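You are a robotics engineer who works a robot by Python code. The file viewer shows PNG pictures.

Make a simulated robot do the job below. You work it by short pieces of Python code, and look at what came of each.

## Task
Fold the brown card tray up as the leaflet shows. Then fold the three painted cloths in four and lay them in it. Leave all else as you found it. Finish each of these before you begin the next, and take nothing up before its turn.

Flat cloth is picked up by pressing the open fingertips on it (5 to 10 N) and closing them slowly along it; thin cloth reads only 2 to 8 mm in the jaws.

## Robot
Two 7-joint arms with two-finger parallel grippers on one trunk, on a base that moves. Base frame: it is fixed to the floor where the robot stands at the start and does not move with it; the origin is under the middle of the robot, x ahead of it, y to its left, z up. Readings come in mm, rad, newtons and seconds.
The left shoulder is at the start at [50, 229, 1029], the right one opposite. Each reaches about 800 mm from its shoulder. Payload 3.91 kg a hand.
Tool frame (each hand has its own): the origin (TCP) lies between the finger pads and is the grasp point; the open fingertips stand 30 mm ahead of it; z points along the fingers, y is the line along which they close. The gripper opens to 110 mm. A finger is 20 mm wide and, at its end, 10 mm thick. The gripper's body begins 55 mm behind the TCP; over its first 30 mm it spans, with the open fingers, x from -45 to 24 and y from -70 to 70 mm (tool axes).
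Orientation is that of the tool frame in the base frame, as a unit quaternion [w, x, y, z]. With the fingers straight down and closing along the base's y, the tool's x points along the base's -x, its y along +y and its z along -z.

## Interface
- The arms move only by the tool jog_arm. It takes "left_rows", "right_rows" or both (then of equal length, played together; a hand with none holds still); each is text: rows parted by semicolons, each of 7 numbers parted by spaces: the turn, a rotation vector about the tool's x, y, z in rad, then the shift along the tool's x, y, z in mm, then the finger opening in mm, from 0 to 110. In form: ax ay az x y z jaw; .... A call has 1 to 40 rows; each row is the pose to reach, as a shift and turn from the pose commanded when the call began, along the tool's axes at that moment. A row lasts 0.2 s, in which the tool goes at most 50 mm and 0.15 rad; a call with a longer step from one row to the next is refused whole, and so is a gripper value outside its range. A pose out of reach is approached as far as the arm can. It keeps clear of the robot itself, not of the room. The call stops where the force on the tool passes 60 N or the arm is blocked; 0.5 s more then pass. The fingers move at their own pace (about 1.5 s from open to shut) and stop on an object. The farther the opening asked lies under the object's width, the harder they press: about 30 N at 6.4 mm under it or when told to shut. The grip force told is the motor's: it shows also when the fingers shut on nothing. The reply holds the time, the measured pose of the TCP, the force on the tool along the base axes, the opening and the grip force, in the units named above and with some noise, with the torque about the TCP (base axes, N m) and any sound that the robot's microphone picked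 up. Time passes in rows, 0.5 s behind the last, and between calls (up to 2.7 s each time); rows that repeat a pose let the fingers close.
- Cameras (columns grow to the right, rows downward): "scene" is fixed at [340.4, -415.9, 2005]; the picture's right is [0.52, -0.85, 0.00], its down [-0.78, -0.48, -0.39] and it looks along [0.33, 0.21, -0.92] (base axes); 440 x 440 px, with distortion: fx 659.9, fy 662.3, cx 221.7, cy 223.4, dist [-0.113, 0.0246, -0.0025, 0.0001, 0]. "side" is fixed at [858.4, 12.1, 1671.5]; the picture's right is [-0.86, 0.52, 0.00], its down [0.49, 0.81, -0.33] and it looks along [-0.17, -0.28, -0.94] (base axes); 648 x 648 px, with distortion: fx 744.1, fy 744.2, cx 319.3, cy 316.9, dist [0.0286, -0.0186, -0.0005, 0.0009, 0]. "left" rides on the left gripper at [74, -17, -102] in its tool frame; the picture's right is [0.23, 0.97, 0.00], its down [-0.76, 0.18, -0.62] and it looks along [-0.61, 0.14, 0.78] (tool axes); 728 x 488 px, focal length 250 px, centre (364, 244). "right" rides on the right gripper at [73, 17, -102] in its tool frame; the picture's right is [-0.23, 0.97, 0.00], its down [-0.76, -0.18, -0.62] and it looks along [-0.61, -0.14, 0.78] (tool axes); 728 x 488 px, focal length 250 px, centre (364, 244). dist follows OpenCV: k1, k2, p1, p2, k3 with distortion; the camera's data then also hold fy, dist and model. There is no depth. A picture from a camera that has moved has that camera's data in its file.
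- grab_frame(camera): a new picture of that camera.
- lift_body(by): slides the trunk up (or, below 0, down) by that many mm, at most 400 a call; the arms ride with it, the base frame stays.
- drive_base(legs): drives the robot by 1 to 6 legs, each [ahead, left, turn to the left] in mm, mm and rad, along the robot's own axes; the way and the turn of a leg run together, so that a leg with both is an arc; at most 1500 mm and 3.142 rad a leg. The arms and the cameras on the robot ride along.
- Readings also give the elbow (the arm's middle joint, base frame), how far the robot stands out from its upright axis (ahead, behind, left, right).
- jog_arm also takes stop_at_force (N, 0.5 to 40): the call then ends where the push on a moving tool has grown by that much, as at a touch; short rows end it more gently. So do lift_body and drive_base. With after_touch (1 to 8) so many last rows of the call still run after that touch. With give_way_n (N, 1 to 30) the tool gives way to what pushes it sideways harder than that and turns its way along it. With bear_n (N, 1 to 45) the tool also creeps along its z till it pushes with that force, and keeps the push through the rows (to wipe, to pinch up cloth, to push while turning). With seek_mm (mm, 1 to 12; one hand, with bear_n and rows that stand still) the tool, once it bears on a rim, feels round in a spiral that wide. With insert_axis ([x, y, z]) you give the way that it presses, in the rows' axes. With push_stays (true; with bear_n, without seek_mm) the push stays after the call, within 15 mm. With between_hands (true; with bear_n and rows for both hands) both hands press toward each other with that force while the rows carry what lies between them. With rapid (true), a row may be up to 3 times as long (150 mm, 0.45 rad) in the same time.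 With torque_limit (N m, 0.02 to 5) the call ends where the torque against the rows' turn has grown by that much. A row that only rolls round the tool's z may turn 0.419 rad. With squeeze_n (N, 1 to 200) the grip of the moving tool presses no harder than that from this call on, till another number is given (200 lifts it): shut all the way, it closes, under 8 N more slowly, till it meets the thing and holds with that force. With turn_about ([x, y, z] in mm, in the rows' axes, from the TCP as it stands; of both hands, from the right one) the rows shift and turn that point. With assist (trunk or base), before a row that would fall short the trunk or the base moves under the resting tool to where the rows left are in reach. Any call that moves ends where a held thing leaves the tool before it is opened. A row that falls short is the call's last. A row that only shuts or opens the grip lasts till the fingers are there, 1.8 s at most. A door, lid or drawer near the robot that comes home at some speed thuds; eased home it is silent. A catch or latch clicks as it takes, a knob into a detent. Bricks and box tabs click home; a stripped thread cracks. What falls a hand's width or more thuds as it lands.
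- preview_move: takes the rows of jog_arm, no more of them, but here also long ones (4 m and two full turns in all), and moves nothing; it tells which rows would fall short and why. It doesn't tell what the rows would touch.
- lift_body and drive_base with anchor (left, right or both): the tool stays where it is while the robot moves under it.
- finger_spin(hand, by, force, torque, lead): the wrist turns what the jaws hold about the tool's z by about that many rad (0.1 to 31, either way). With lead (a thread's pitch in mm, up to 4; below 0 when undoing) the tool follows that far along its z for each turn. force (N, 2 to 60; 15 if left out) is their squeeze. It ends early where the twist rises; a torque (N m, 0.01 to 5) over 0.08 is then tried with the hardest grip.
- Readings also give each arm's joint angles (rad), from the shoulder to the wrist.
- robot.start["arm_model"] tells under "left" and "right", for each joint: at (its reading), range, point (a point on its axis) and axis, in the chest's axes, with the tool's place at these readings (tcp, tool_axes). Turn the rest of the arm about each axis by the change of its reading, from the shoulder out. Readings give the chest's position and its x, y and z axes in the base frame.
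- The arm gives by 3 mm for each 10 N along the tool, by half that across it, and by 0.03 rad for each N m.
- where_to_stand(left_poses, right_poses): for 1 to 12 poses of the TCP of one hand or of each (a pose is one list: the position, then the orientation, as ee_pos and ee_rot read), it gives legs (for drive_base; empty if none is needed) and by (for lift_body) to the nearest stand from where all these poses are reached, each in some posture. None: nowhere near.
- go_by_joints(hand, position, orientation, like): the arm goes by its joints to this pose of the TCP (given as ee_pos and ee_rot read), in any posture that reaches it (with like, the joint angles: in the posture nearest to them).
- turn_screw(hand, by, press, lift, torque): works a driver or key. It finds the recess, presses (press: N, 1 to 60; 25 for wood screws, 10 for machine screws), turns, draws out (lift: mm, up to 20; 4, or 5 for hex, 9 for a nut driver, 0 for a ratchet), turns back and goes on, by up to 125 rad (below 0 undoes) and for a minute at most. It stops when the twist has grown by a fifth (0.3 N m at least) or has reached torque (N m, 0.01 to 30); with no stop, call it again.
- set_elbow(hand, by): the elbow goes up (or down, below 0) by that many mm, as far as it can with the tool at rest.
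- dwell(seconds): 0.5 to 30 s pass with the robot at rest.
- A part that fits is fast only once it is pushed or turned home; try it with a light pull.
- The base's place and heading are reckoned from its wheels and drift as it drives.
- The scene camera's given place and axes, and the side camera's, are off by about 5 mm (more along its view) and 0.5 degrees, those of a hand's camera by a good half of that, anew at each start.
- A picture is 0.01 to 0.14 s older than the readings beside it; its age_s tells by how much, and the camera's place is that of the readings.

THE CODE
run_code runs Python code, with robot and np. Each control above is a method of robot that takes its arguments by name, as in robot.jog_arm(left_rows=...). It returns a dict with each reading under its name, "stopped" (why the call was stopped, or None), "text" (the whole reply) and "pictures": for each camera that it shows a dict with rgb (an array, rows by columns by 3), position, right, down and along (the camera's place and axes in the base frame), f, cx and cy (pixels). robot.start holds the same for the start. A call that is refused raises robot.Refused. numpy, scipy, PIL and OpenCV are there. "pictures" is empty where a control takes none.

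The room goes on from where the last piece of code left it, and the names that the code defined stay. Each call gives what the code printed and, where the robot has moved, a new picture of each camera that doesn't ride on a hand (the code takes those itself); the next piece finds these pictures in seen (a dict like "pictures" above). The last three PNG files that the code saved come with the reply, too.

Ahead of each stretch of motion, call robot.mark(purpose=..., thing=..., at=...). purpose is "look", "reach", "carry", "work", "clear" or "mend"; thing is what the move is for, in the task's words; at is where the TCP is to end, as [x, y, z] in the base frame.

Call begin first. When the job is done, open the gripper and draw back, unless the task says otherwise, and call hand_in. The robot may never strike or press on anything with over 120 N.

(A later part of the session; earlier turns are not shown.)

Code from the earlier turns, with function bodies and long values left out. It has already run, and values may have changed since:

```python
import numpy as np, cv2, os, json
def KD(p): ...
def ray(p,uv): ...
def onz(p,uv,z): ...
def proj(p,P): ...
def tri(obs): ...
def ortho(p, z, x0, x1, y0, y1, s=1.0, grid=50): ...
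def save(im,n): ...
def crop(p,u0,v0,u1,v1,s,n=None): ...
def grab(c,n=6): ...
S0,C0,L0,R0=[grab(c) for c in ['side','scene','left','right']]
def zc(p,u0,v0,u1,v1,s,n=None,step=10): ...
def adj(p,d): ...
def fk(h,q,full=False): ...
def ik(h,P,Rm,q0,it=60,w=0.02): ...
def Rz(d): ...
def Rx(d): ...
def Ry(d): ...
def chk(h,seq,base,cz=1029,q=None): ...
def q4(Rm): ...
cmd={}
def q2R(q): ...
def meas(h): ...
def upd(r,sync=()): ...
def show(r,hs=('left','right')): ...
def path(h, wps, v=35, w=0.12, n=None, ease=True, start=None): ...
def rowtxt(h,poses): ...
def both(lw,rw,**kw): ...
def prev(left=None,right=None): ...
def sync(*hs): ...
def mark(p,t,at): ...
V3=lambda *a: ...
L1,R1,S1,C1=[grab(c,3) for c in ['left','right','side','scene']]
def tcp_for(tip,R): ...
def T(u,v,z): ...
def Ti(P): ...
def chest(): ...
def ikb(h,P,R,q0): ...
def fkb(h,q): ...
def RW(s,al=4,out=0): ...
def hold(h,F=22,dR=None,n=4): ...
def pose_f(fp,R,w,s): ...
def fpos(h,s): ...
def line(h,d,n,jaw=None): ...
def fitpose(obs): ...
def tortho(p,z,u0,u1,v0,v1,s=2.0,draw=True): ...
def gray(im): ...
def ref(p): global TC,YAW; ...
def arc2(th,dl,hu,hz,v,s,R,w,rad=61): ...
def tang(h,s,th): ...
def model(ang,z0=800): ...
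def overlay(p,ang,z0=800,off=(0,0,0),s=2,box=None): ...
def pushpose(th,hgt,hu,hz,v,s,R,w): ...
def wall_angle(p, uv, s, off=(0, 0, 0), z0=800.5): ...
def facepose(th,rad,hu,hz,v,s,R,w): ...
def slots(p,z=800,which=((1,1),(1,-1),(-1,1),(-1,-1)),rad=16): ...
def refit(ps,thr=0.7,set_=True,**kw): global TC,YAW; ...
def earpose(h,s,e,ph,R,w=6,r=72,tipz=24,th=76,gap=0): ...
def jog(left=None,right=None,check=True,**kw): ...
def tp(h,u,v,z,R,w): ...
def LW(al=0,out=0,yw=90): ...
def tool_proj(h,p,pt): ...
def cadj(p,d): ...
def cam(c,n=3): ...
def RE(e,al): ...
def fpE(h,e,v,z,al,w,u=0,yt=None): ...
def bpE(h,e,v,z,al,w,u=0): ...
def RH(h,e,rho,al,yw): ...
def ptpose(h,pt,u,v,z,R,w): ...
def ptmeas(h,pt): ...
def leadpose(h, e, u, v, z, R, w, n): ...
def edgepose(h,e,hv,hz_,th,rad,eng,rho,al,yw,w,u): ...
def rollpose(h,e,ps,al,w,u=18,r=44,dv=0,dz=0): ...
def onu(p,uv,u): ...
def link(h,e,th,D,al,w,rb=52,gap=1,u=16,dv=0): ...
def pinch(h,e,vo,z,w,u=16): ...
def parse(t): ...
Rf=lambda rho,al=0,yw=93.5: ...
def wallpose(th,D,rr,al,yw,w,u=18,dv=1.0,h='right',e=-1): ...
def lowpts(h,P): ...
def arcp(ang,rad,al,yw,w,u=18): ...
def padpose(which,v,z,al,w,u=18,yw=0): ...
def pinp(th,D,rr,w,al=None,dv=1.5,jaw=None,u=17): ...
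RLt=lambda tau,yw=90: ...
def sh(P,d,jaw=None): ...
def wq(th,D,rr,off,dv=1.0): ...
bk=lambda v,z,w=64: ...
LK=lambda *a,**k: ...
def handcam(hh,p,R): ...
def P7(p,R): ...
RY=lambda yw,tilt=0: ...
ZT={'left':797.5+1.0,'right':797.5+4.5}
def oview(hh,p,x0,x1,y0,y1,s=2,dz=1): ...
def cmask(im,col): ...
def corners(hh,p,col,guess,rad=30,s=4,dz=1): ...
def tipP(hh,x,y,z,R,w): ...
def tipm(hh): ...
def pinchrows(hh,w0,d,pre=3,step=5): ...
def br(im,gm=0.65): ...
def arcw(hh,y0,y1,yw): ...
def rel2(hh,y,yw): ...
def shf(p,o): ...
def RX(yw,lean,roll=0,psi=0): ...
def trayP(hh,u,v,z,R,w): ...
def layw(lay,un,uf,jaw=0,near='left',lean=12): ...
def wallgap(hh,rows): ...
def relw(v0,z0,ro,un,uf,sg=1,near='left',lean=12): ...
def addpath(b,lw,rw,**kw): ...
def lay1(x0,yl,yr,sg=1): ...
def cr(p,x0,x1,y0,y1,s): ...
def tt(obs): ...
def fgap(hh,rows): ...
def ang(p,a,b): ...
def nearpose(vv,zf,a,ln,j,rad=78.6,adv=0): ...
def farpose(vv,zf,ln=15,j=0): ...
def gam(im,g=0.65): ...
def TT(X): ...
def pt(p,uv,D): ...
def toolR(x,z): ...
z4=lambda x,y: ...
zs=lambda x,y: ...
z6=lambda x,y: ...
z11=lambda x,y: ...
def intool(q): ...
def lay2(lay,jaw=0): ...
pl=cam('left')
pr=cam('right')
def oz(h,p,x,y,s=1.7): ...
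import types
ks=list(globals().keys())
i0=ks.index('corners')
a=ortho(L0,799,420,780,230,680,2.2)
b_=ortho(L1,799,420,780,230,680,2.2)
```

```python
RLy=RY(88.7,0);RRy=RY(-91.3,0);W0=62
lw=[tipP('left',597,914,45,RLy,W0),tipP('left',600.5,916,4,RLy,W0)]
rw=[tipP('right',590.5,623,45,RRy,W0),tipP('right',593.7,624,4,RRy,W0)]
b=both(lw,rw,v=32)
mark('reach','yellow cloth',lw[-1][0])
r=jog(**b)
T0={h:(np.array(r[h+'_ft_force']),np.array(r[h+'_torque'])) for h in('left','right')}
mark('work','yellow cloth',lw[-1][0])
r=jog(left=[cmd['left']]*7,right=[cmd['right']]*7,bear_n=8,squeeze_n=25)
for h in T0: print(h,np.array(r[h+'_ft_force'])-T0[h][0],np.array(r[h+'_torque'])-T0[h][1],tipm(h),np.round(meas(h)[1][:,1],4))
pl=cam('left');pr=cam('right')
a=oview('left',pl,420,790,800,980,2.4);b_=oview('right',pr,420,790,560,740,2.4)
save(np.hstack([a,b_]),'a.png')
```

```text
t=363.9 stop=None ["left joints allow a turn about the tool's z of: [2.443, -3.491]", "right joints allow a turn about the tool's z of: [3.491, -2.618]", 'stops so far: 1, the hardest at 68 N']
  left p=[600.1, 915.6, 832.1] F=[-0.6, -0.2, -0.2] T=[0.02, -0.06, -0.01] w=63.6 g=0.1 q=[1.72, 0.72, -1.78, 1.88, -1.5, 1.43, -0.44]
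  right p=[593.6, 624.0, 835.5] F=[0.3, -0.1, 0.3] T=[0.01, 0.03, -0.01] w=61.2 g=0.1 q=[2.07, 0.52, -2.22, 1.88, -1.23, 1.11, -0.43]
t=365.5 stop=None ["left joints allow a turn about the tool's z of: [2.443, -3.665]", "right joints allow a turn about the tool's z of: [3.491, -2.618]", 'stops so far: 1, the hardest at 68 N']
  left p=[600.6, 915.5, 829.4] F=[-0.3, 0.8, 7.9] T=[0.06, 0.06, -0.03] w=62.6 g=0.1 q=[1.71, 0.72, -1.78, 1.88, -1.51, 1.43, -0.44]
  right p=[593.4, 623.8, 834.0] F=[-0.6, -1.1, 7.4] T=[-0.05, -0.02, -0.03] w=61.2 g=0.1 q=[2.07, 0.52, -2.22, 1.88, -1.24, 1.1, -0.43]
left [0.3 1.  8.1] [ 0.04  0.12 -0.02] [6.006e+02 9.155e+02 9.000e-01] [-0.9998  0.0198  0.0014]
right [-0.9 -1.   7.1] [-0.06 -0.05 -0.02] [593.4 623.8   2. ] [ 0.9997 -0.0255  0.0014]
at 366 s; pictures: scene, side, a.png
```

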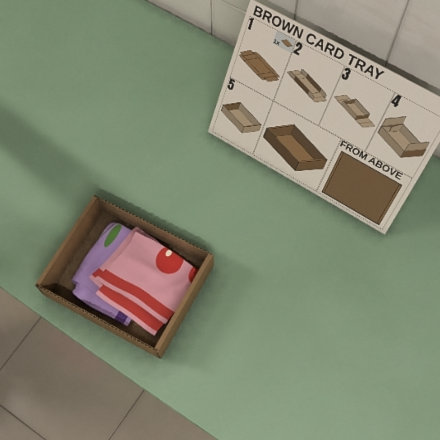

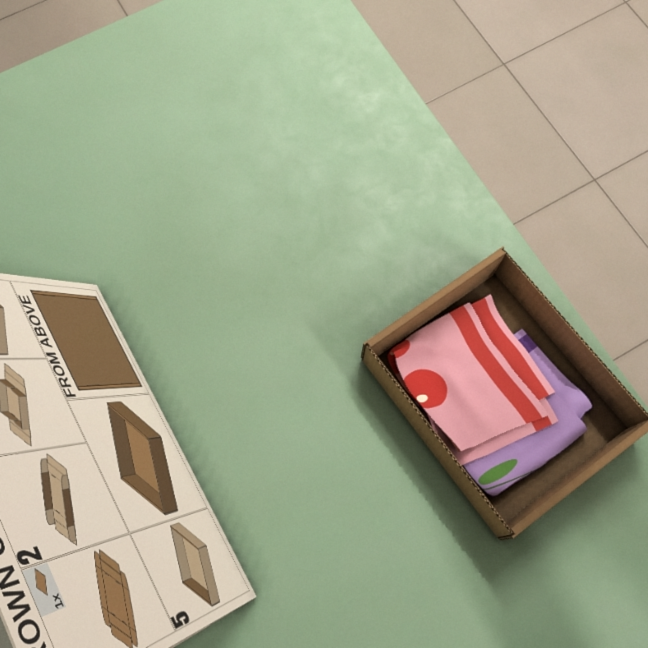

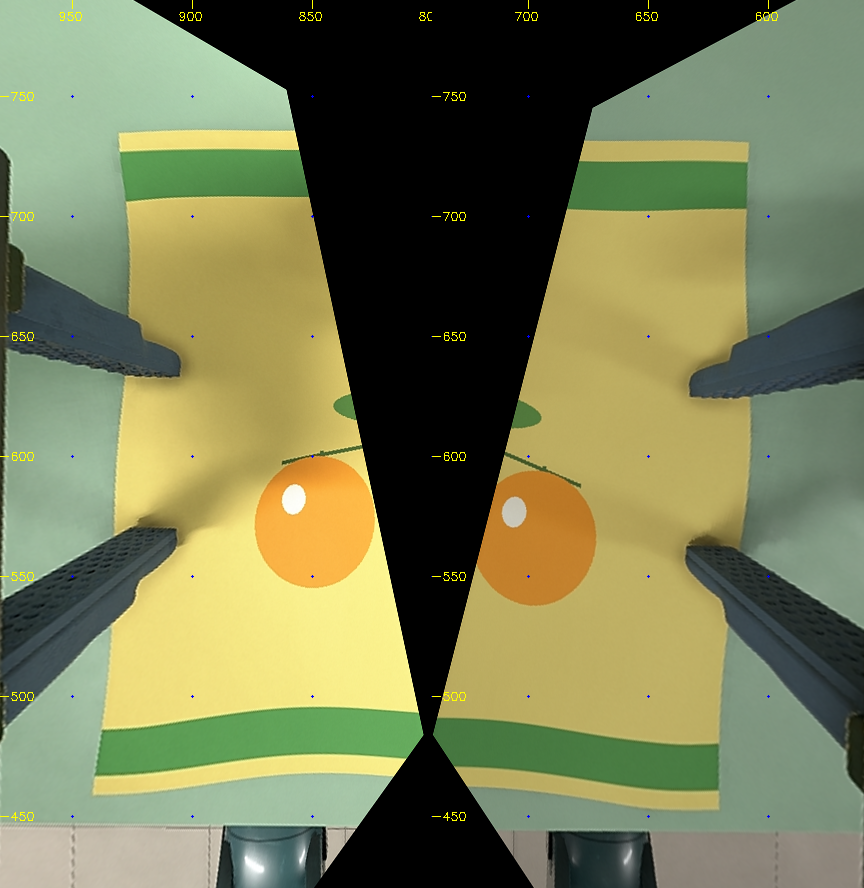

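```python
sync('left','right')
r=jog(left=pinchrows('left',W0,[0,0,0],pre=1,step=6),right=pinchrows('right',W0,[0,0,0],pre=1,step=6),bear_n=8,squeeze_n=25)
pl=cam('left');pr=cam('right')
a=oview('left',pl,420,790,800,980,2.4);b_=oview('right',pr,420,790,560,740,2.4)
save(np.hstack([a,b_]),'a.png')
```

```text
t=369.9 stop=None ["left joints allow a turn about the tool's z of: [2.443, -3.665]", "right joints allow a turn about the tool's z of: [3.491, -2.618]", 'stops so far: 1, the hardest at 68 N']
  left p=[600.0, 914.8, 829.5] F=[-2.3, -0.4, 9.1] T=[0.03, -0.05, 0.01] w=3.0 g=29.8 q=[1.71, 0.72, -1.78, 1.88, -1.51, 1.42, -0.44]
  right p=[592.7, 624.7, 834.5] F=[-1.4, 0.7, 8.8] T=[-0.01, 0.05, -0.02] w=3.4 g=29.7 q=[2.06, 0.53, -2.22, 1.88, -1.24, 1.11, -0.43]
at 370 s; pictures: scene, side, a.png
```

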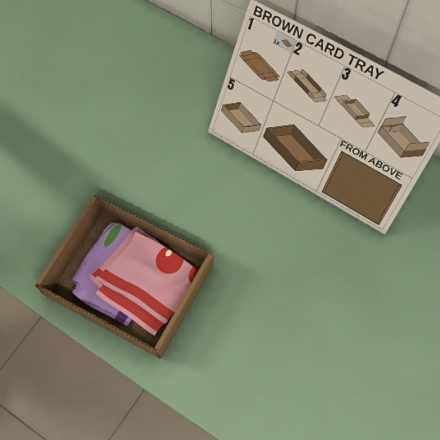

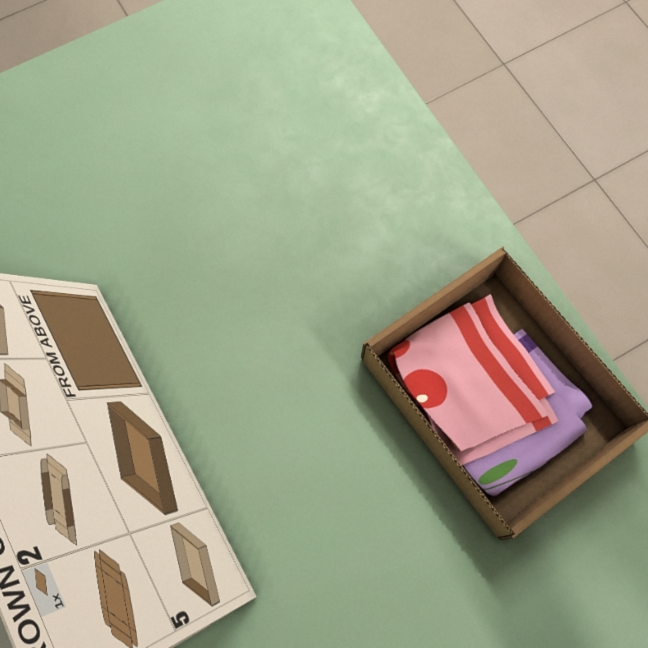

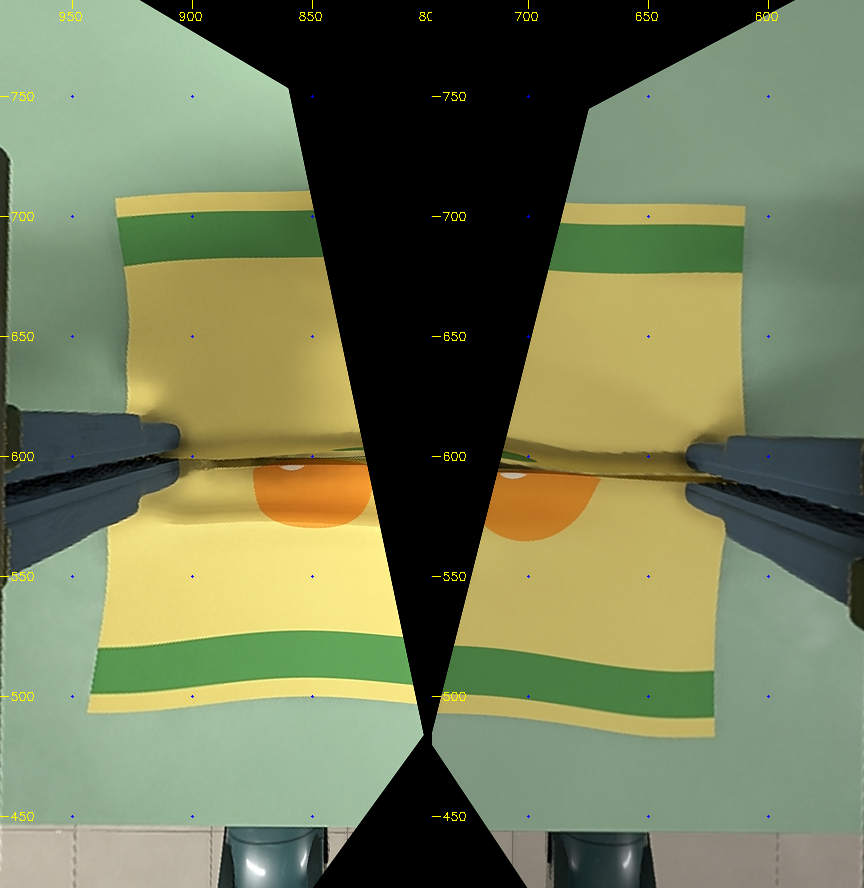

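```python
sync('left','right')
YL,YR=914.5,625.0
lw=[tipP('left',x,YL,z,RY(90,0),0) for x,z in[(594,40),(566,92),(532,122),(520,128)]]
rw=[tipP('right',x+dx,YR,z,RY(-90,0),0) for x,z,dx in[(594,40,-6),(566,92,-4),(532,122,-1),(520,128,0)]]
b=both(lw,rw,v=22)
mark('work','yellow cloth',lw[-1][0])
r=jog(**b)
```

```text
! left off by [ 0.8  0.9 -3.9]
  ! right off by [ 0.2  0.3 -4. ]
t=372.2 stop=None ["left joints allow a turn about the tool's z of: [2.793, -3.665]", "right joints allow a turn about the tool's z of: [3.665, -2.793]", 'stops so far: 1, the hardest at 68 N']
  left p=[520.8, 915.4, 952.6] F=[-0.4, -2.3, -0.3] T=[-0.04, -0.06, 0.0] w=3.0 g=30.3 q=[1.95, 0.82, -1.6, 2.12, -1.22, 1.64, -0.24]
  right p=[520.2, 625.3, 956.0] F=[0.3, 2.2, 0.0] T=[0.02, 0.01, -0.02] w=3.4 g=30.0 q=[2.37, 0.65, -2.07, 2.09, -1.02, 1.32, -0.36]
at 372 s; pictures: scene, side
```

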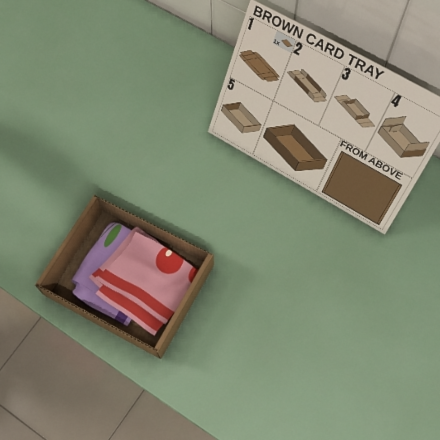

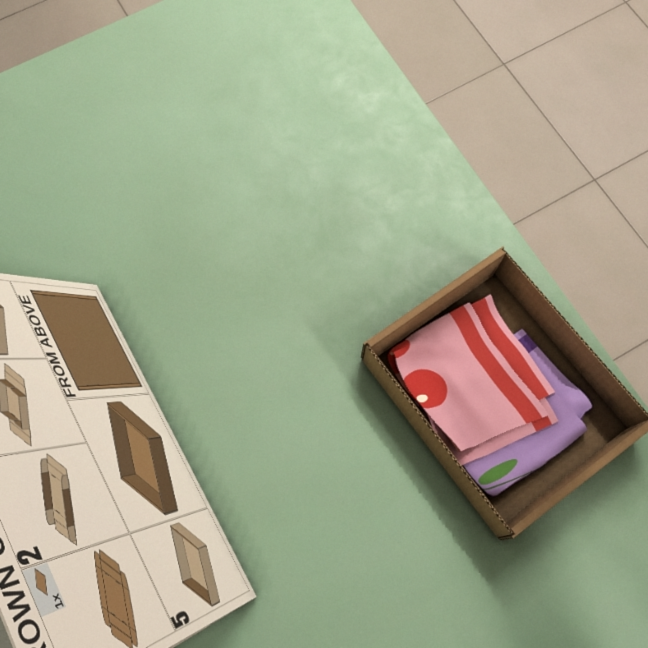

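```python
for i in range(2): pr=cam('right',2)
pl=cam('left',1);pr=cam('right',1)
save(gam(cr(pl,240,500,0,260,4),0.9),'l.png');save(gam(cr(pr,240,500,0,260,4),0.8),'r.png')
```

```text
at 374 s; pictures: l.png, r.png
```

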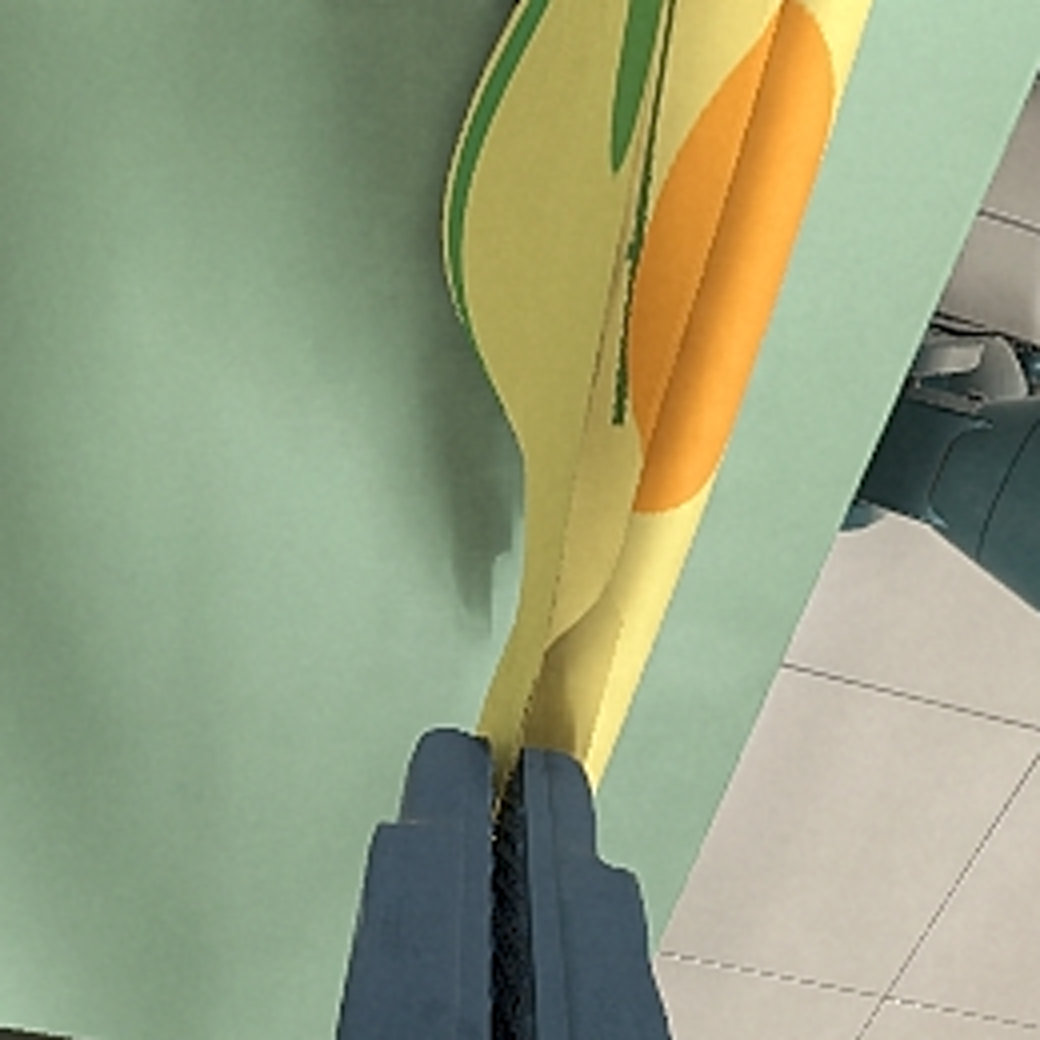

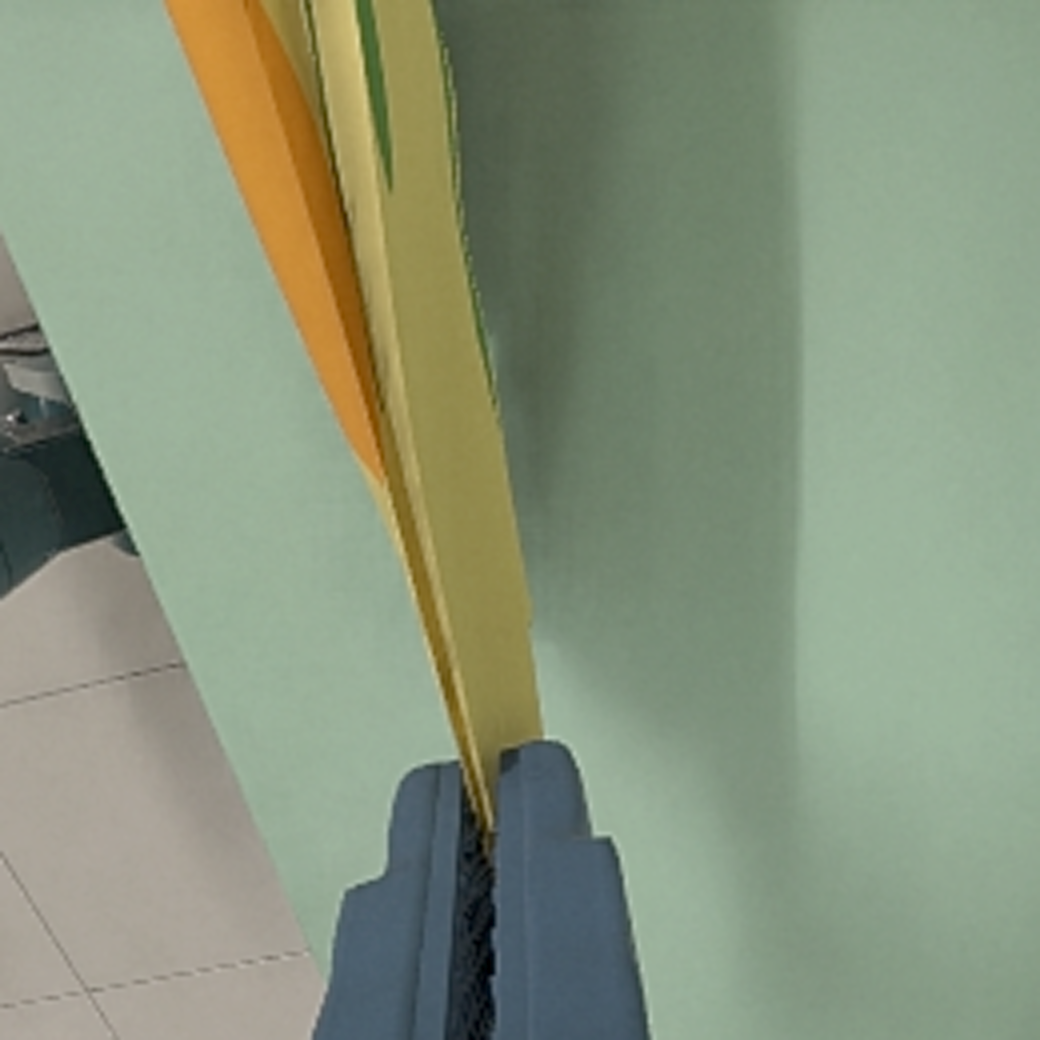

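```python
sync('left','right');x0=520
lay=[(6,112,0),(24,101,-3),(56,82,-8),(95,54,-14)]
lw=[tipP('left',x0+x,YL-0.5,z,RY(90,t),0) for x,z,t in lay];rw=[tipP('right',x0+x,YR+0.5,z+1,RY(-90,t),0) for x,z,t in lay]
b=both(lw,rw,v=16)
mark('work','yellow cloth',[x0+145,YL,840])
r=jog(**b)
pl=cam('left',2);pr=cam('right',2)
a=oview('left',pl,420,720,780,980,2.8);b_=oview('right',pr,420,720,560,760,2.8)
save(np.hstack([a,b_]),'a.png')
save(np.hstack([gam(cr(pl,280,600,0,260,2.5),0.9),gam(cr(pr,130,450,0,260,2.5),0.8)]),'b.png')
```

```text
t=376.5 stop=None ["left joints allow a turn about the tool's z of: [2.443, -3.84]", "right joints allow a turn about the tool's z of: [3.84, -2.443]", 'stops so far: 1, the hardest at 68 N']
  left p=[621.9, 913.5, 881.4] F=[-0.8, -1.1, -0.3] T=[0.01, -0.13, -0.01] w=3.0 g=29.7 q=[1.74, 0.61, -1.71, 1.58, -1.24, 1.67, -0.6]
  right p=[622.1, 625.6, 885.5] F=[0.1, 0.8, 0.0] T=[-0.02, -0.03, -0.01] w=3.4 g=30.1 q=[2.02, 0.45, -2.12, 1.53, -0.94, 1.43, -0.72]
at 376 s; pictures: scene, side, a.png, b.png
```

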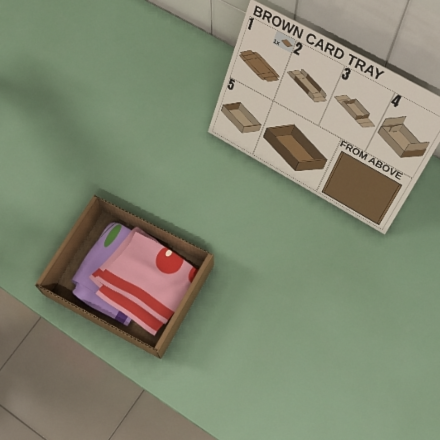

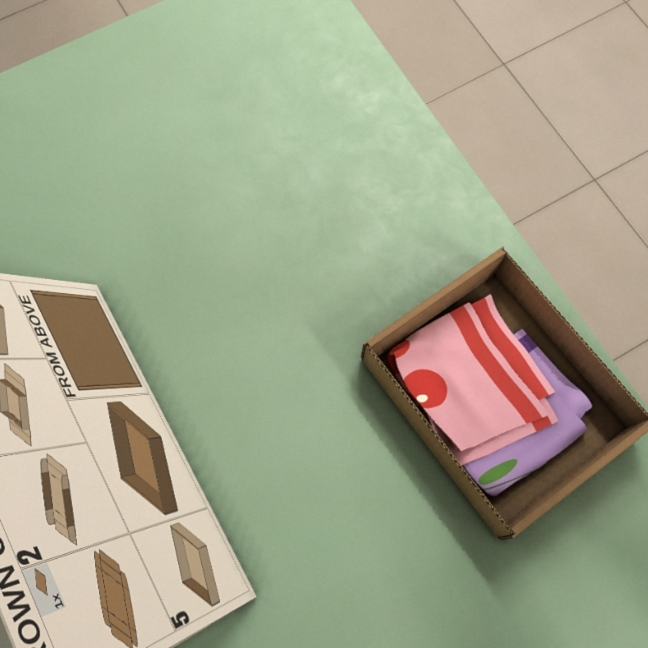

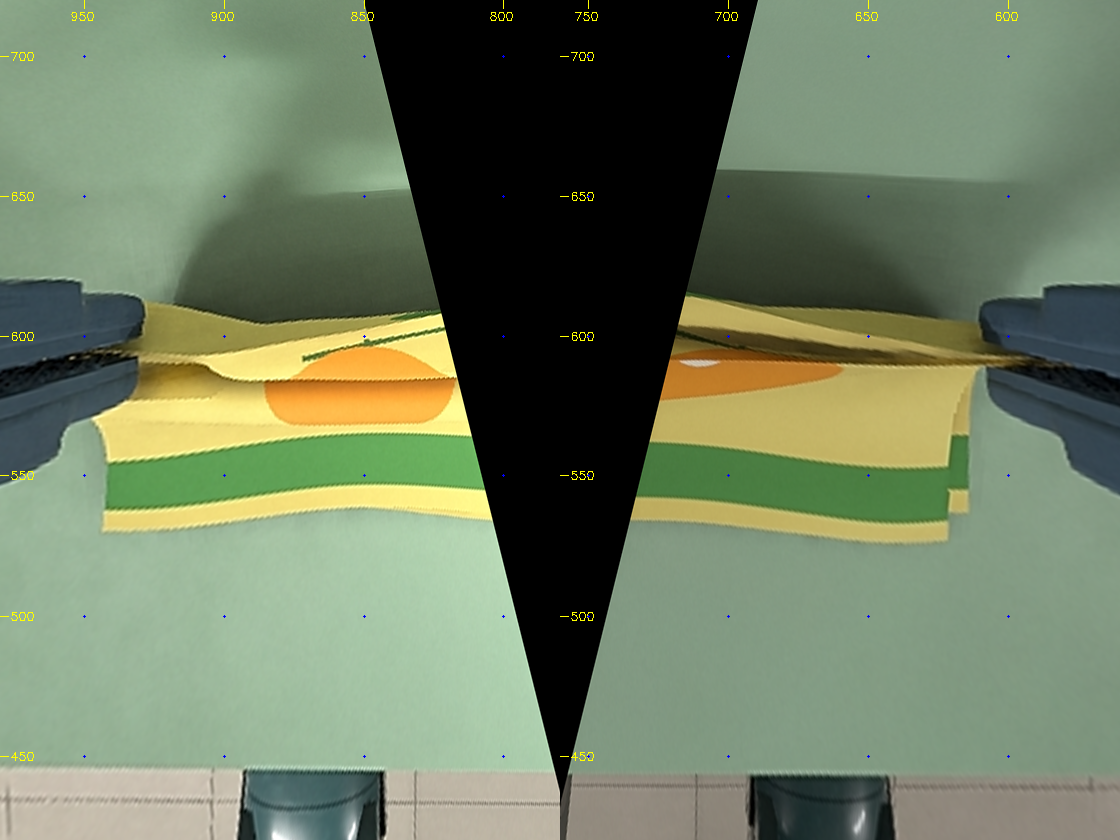

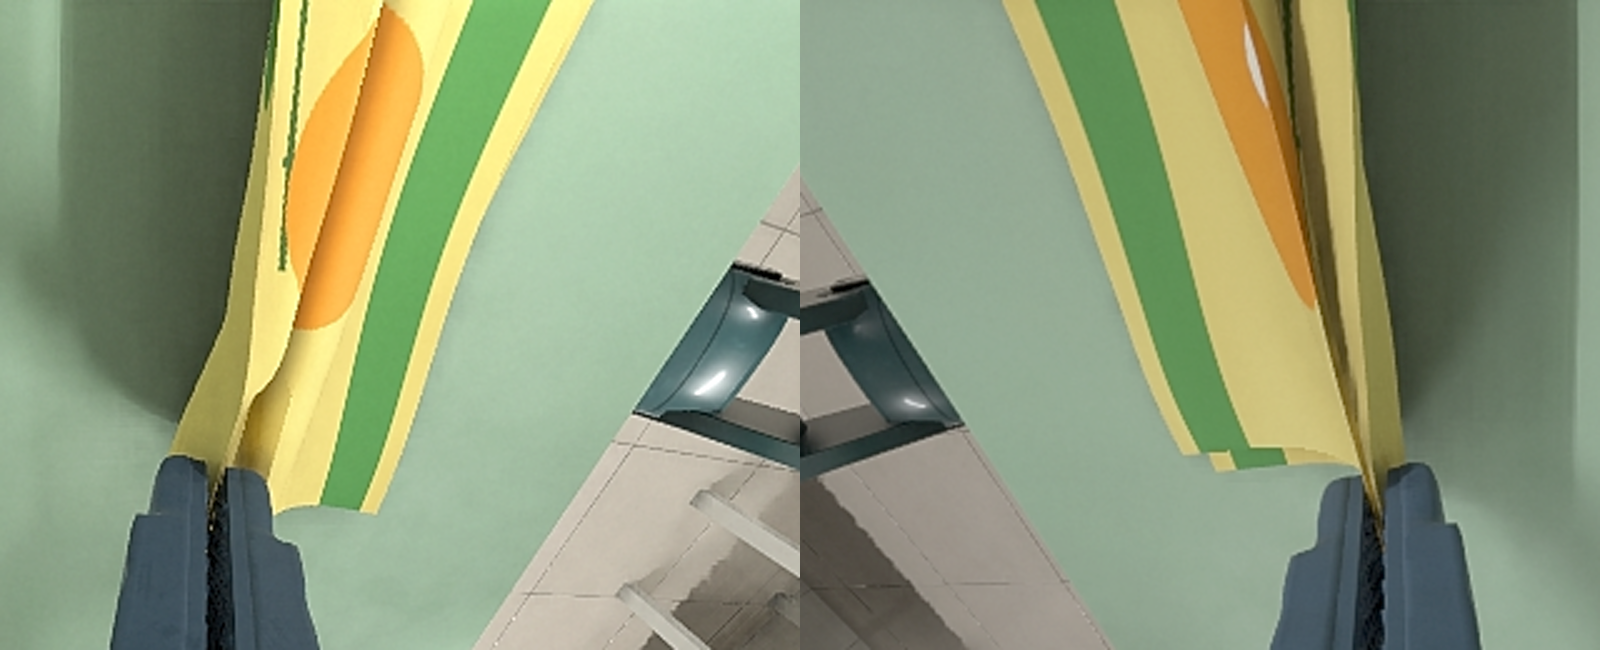

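```python
ps=cam('side',4);pc=cam('scene',4)
fs=lambda x,y:((x-800)/(800/298)+350,y/(800/298)+240);fc=lambda x,y:(x/4+25,y/4+180)
for nm,a,b_ in(('highlight',(993,425),(574,292)),('top far corner',(1098,566),(443,207)),('A+ corner',(1330,474),(296,383)),('B+ corner',(1349,412),(285,453)),('B fold',(1177,147),(521,621)),('A- corner',(1357,490),(260,387)),('leaf end',(1147,648),(381,183)),('leaf end2',(1249,592),(322,267)),('rim',(838,281),(752,298)),('purple corner',(1266,240),(413,583))):
    print(nm,tt([(ps,fs(*a)),(pc,fc(*b_))]))
```

```text
highlight (array([ 78.7, -45.6,  19.9]), [0.1, 0.1])
top far corner (array([83.3, 28.4, 32.8]), [0.0, 0.0])
A+ corner (array([-24.3,  52.4,  18.3]), [3.6, 3.6])
B+ corner (array([-53.7,  38.9,  10.4]), [0.9, 0.9])
B fold (array([ -71.5, -100.6,   12.3]), [1.2, 1.2])
A- corner (array([-32.2,  66.4,  13.2]), [1.4, 1.4])
leaf end (array([84.6, 66.7, 17.5]), [0.1, 0.1])
leaf end2 (array([34.1, 72.5, 12.5]), [1.5, 1.5])
rim (array([ 103.2, -129.6,   58.3]), [0.5, 0.5])
purple corner (array([-78.6, -44.3,   3.3]), [2.1, 2.1])
at 376 s; pictures: none, as the robot has not moved
```

```python
lay=[(124,30,-22),(139,13,-28)]
lw=[tipP('left',x0+x,YL-0.5,z,RY(90,t),0) for x,z,t in lay];rw=[tipP('right',x0+x,YR+0.5,z+1,RY(-90,t),0) for x,z,t in lay]
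b=both(lw,rw,v=18);e=x0+139
for hh,y,yw,dz in(('left',YL-0.5,90,0),('right',YR+0.5,-90,1)):
    b[hh]+=[tipP(hh,e+x,y,z+dz,RY(yw,t),j) for x,z,t,j in[(2,16,-28,14),(9,25,-28,24),(20,46,-25,32),(16,74,-17,42),(0,92,-9,52)]]
mark('work','yellow cloth',lw[-1][0])
r=jog(**b)
pl=cam('left',2);pr=cam('right',2)
a=oview('left',pl,480,760,760,980,2.8);b_=oview('right',pr,480,760,560,780,2.8)
save(np.hstack([a,b_]),'a.png')
save(np.hstack([gam(cr(pl,280,600,0,260,2.5),0.9),gam(cr(pr,130,450,0,260,2.5),0.8)]),'b.png')
```

```text
t=379.0 stop=None ["left joints allow a turn about the tool's z of: [2.269, -4.014]", "right joints allow a turn about the tool's z of: [4.014, -2.269]", 'stops so far: 1, the hardest at 68 N']
  left p=[663.0, 913.4, 920.3] F=[-0.6, -0.7, -0.3] T=[0.09, -0.06, -0.02] w=51.6 g=0.1 q=[1.82, 0.55, -1.71, 1.43, -1.25, 1.69, -0.68]
  right p=[664.3, 625.6, 923.5] F=[0.4, -0.5, 0.0] T=[0.05, 0.02, -0.01] w=51.8 g=0.1 q=[2.06, 0.39, -2.11, 1.37, -0.94, 1.48, -0.79]
at 379 s; pictures: scene, side, a.png, b.png
```

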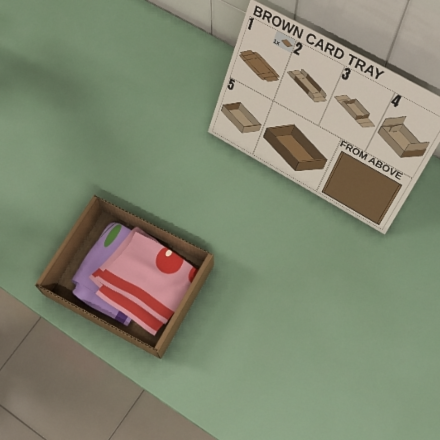

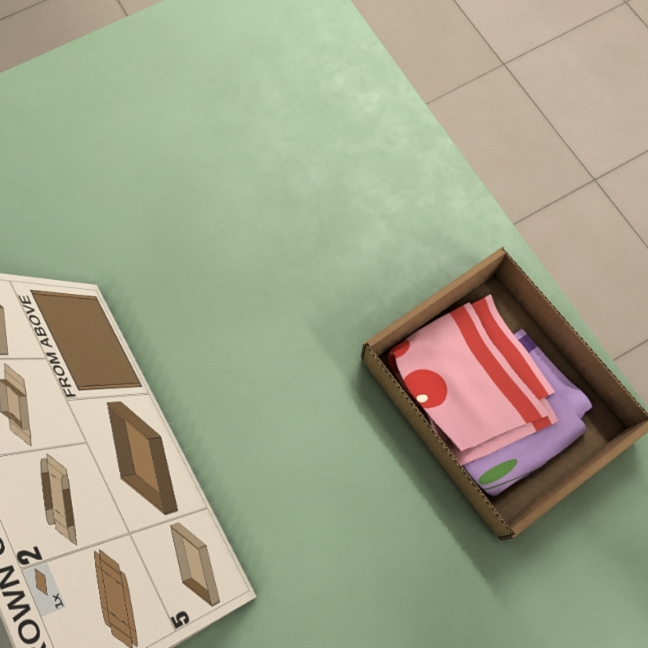

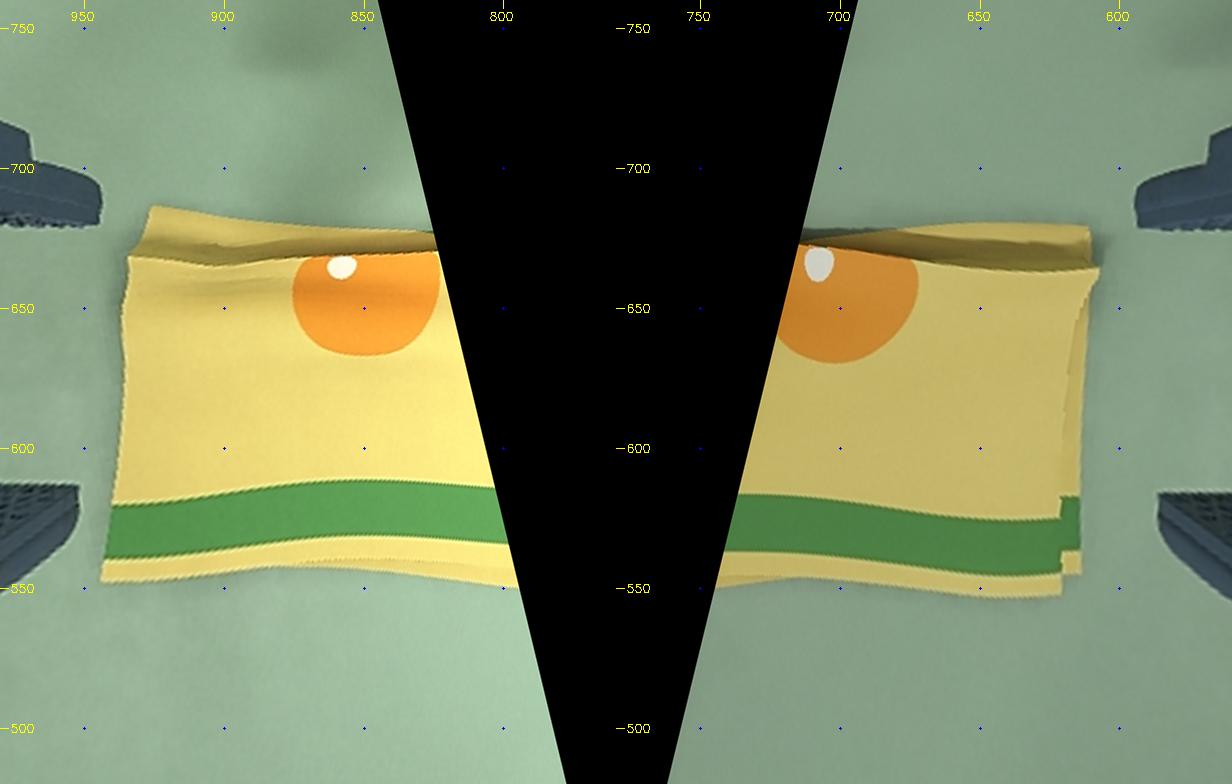

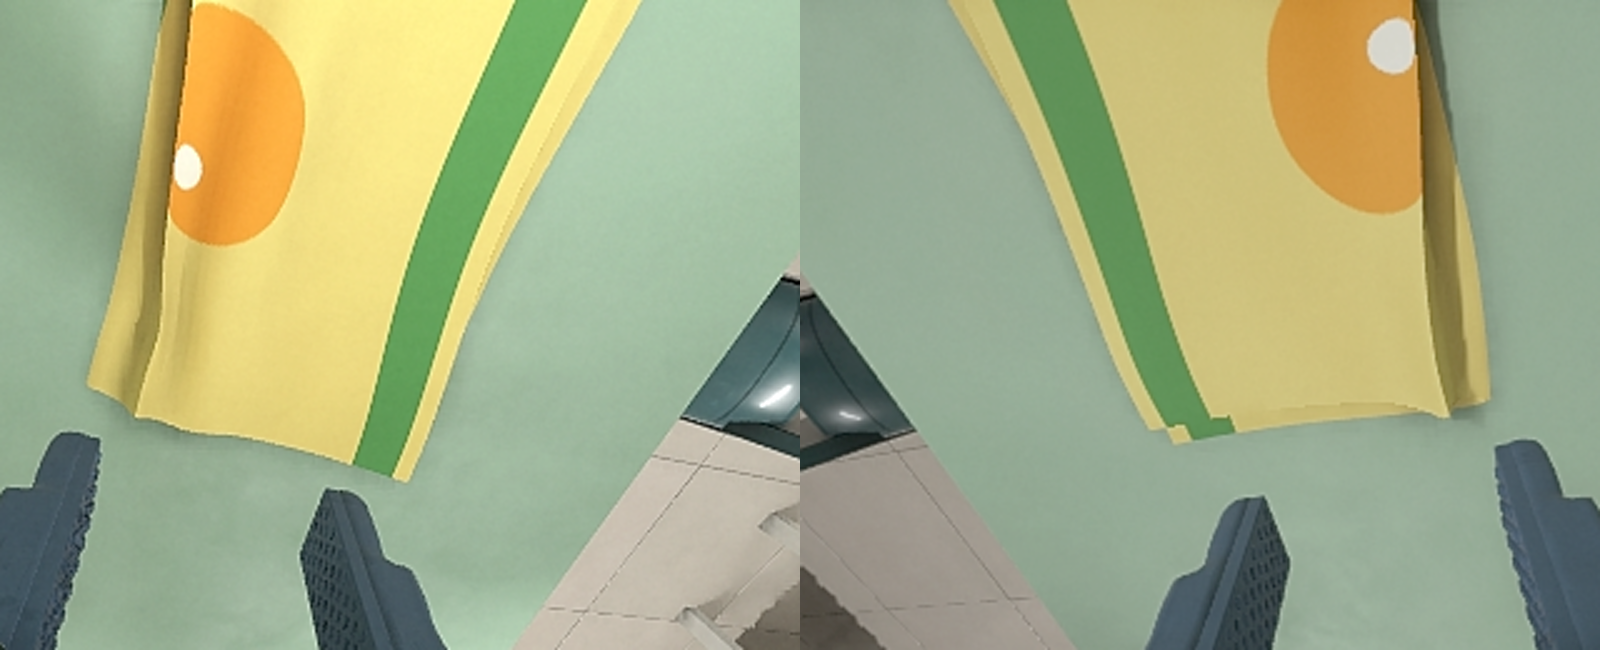

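```python
PS=-3;RN3=RX(0,15,0,PS);RF3=RX(-180,-15,0,PS);W0=64
lw=[tipP('left',628,897,98,RX(62,3),56),tipP('left',578,842,78,RX(18,11),62),tipP('left',569,786,44,RN3,W0),tipP('left',572,778,26,RN3,W0)]
rw=[tipP('right',672,643,98,RX(-118,-9),56),tipP('right',662,708,80,RX(-163,-13),62),tipP('right',649,765,48,RF3,W0),tipP('right',645,774,32,RF3,W0)]
b=both(lw,rw,v=36,w=0.14);print(len(b['left']))
mark('reach','yellow cloth',tipP('left',575,777.5,4,RN3,W0)[0])
r=jog(**b)
pl=cam('left',2);pr=cam('right',2)
a=oview('left',pl,510,710,600,960,3.2,dz=2);b_=oview('right',pr,510,710,600,960,3.2,dz=2)
save(np.vstack([a,b_]),'a.png')
save(np.vstack([gam(cr(pl,100,628,60,280,2.5),0.9),gam(cr(pr,100,628,60,280,2.5),0.8)]),'b.png')
```

```text
15
t=382.4 stop=None ["left joints allow a turn about the tool's z of: [1.396, -4.712]", "right joints allow a turn about the tool's z of: [2.269, -4.014]", 'stops so far: 1, the hardest at 68 N']
  left p=[563.6, 778.4, 853.0] F=[-0.6, -0.3, -0.2] T=[0.04, -0.07, 0.01] w=64.6 g=0.2 q=[1.75, 0.36, -1.73, 2.0, -1.73, 1.42, -1.53]
  right p=[651.8, 773.9, 861.4] F=[0.3, 0.0, 0.1] T=[0.0, 0.03, -0.01] w=64.9 g=0.0 q=[1.93, -0.05, -2.18, 1.07, -0.72, 1.42, 0.88]
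at 382 s; pictures: scene, side, a.png, b.png
```

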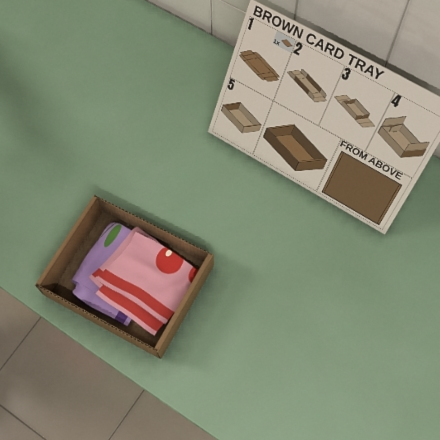

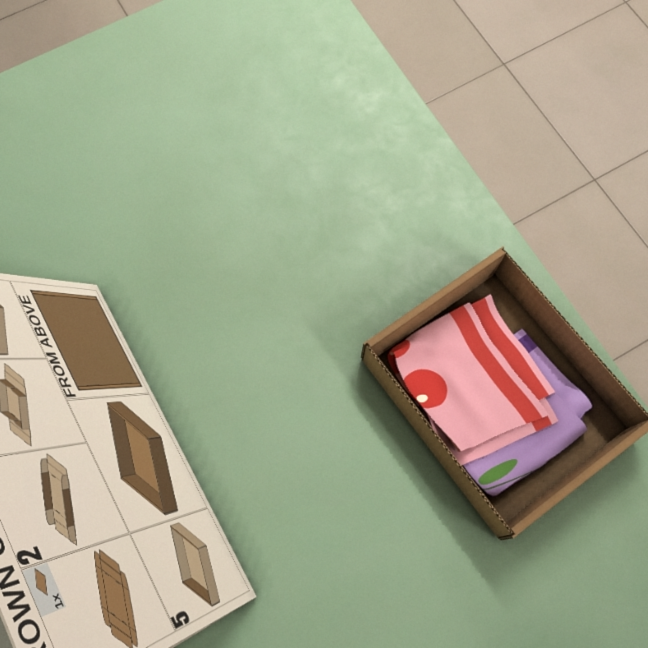

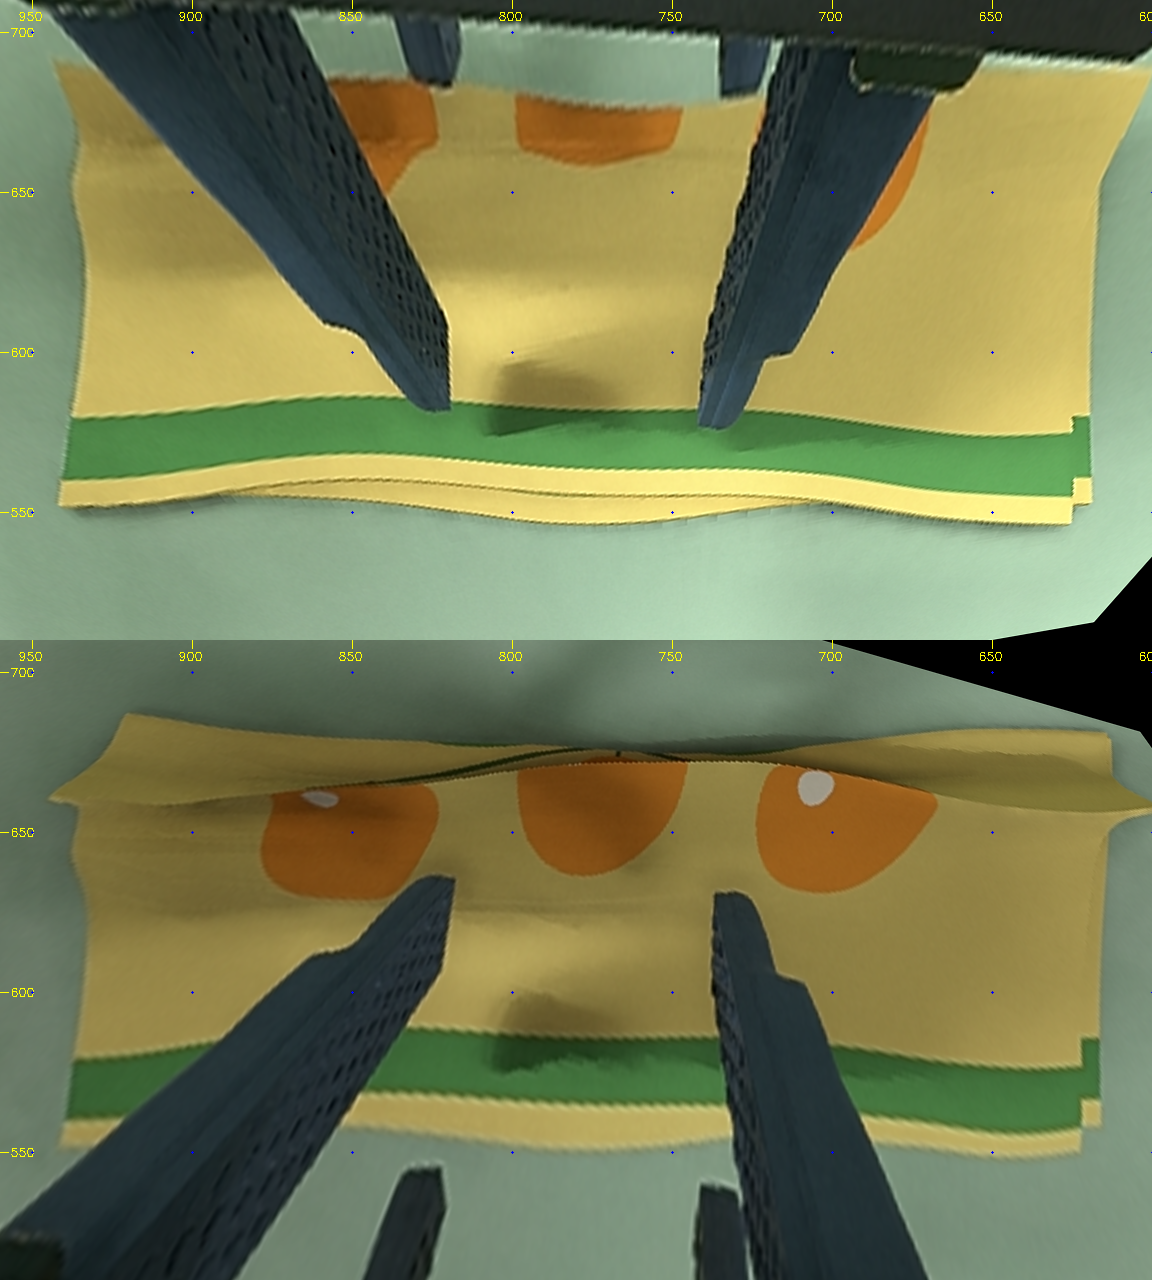

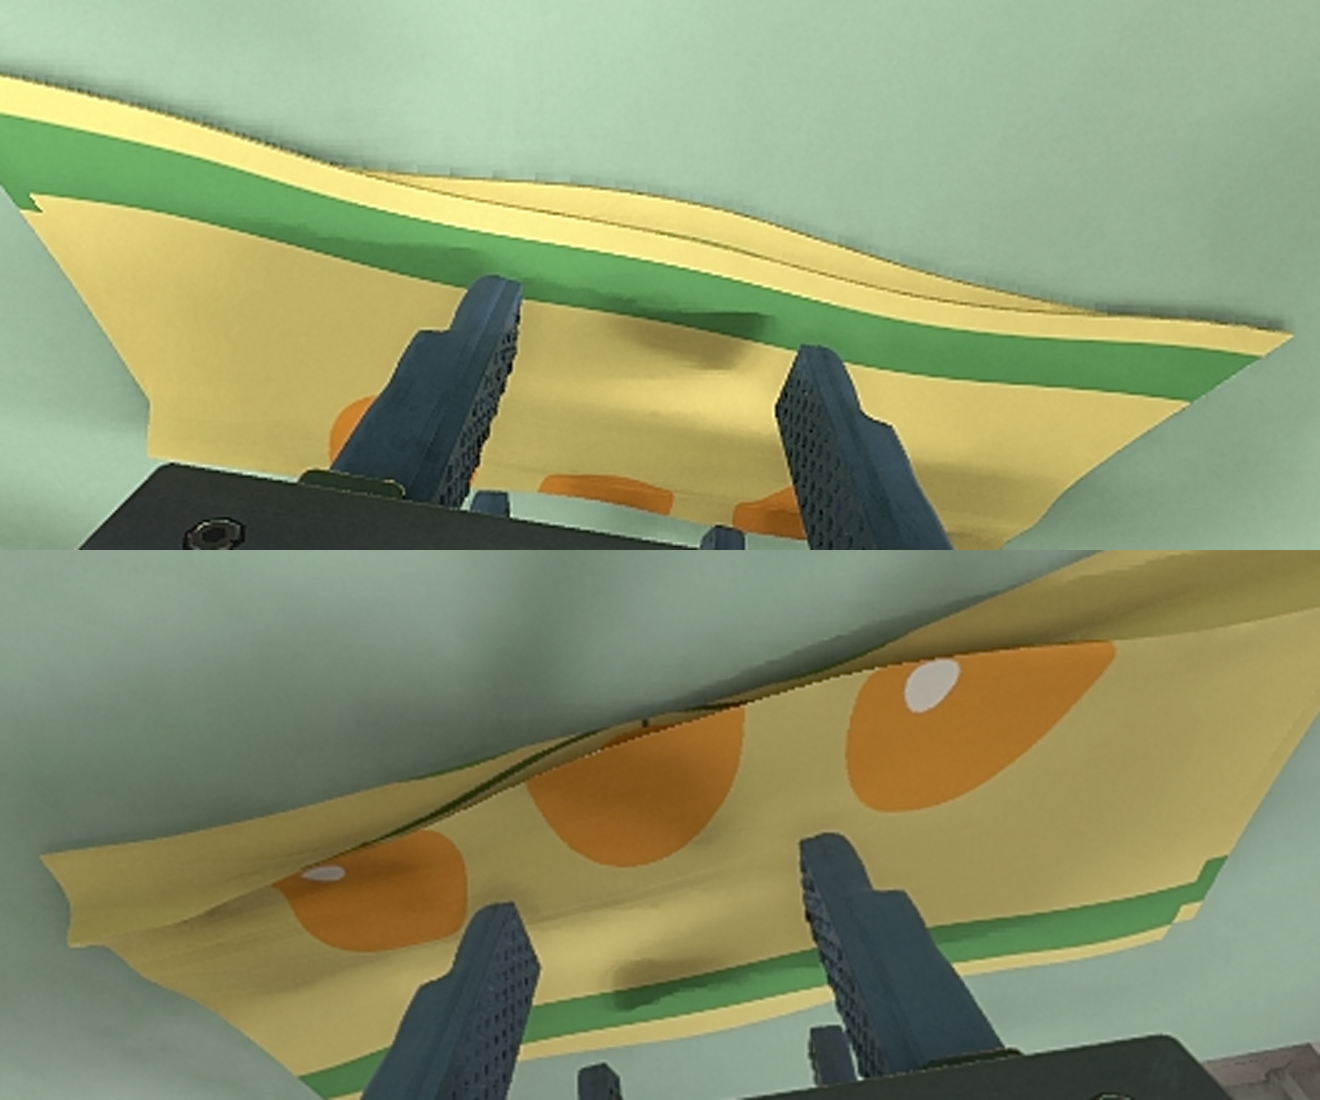

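```python
lw=[tipP('left',576,780,8,RN3,W0)];rw=[tipP('right',644,775,9,RF3,W0)]
r=jog(**both(lw,rw,v=14))
T0={h:(np.array(r[h+'_ft_force']),np.array(r[h+'_torque'])) for h in('left','right')}
mark('work','yellow cloth',lw[-1][0])
r=jog(left=[cmd['left']]*7,right=[cmd['right']]*7,bear_n=8,squeeze_n=25)
for h in T0: print(h,np.array(r[h+'_ft_force'])-T0[h][0],np.array(r[h+'_torque'])-T0[h][1],tipm(h))
pl=cam('left',2);pr=cam('right',2)
save(np.vstack([gam(cr(pl,100,628,60,280,2.5),0.9),gam(cr(pr,100,628,60,280,2.5),0.8)]),'b.png')
```

```text
t=383.5 stop=None ["left joints allow a turn about the tool's z of: [1.396, -4.712]", "right joints allow a turn about the tool's z of: [2.269, -4.014]", 'stops so far: 1, the hardest at 68 N']
  left p=[567.5, 780.8, 834.8] F=[-0.4, -0.2, -0.5] T=[0.03, -0.06, -0.01] w=64.6 g=0.1 q=[1.72, 0.36, -1.76, 1.99, -1.77, 1.4, -1.53]
  right p=[651.6, 774.6, 839.0] F=[0.4, 0.1, 0.1] T=[-0.03, 0.05, -0.01] w=61.9 g=0.2 q=[1.89, -0.05, -2.2, 1.07, -0.73, 1.38, 0.88]
t=385.1 stop=None ["left joints allow a turn about the tool's z of: [1.396, -4.712]", "right joints allow a turn about the tool's z of: [2.269, -4.014]", 'stops so far: 1, the hardest at 68 N']
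  left p=[569.3, 779.9, 831.8] F=[-1.3, 0.9, 7.7] T=[0.1, -0.06, 0.0] w=63.5 g=0.1 q=[1.71, 0.36, -1.76, 1.98, -1.78, 1.4, -1.53]
  right p=[649.4, 775.2, 835.8] F=[1.7, 0.2, 7.9] T=[0.16, -0.01, -0.04] w=62.0 g=1.0 q=[1.88, -0.04, -2.2, 1.09, -0.74, 1.36, 0.89]
left [-0.9  1.1  8.2] [0.07 0.   0.01] [577.3 779.6   4.4]
right [1.3 0.1 7.8] [ 0.19 -0.06 -0.03] [641.7 775.6   4.8]
at 385 s; pictures: scene, side, b.png
```

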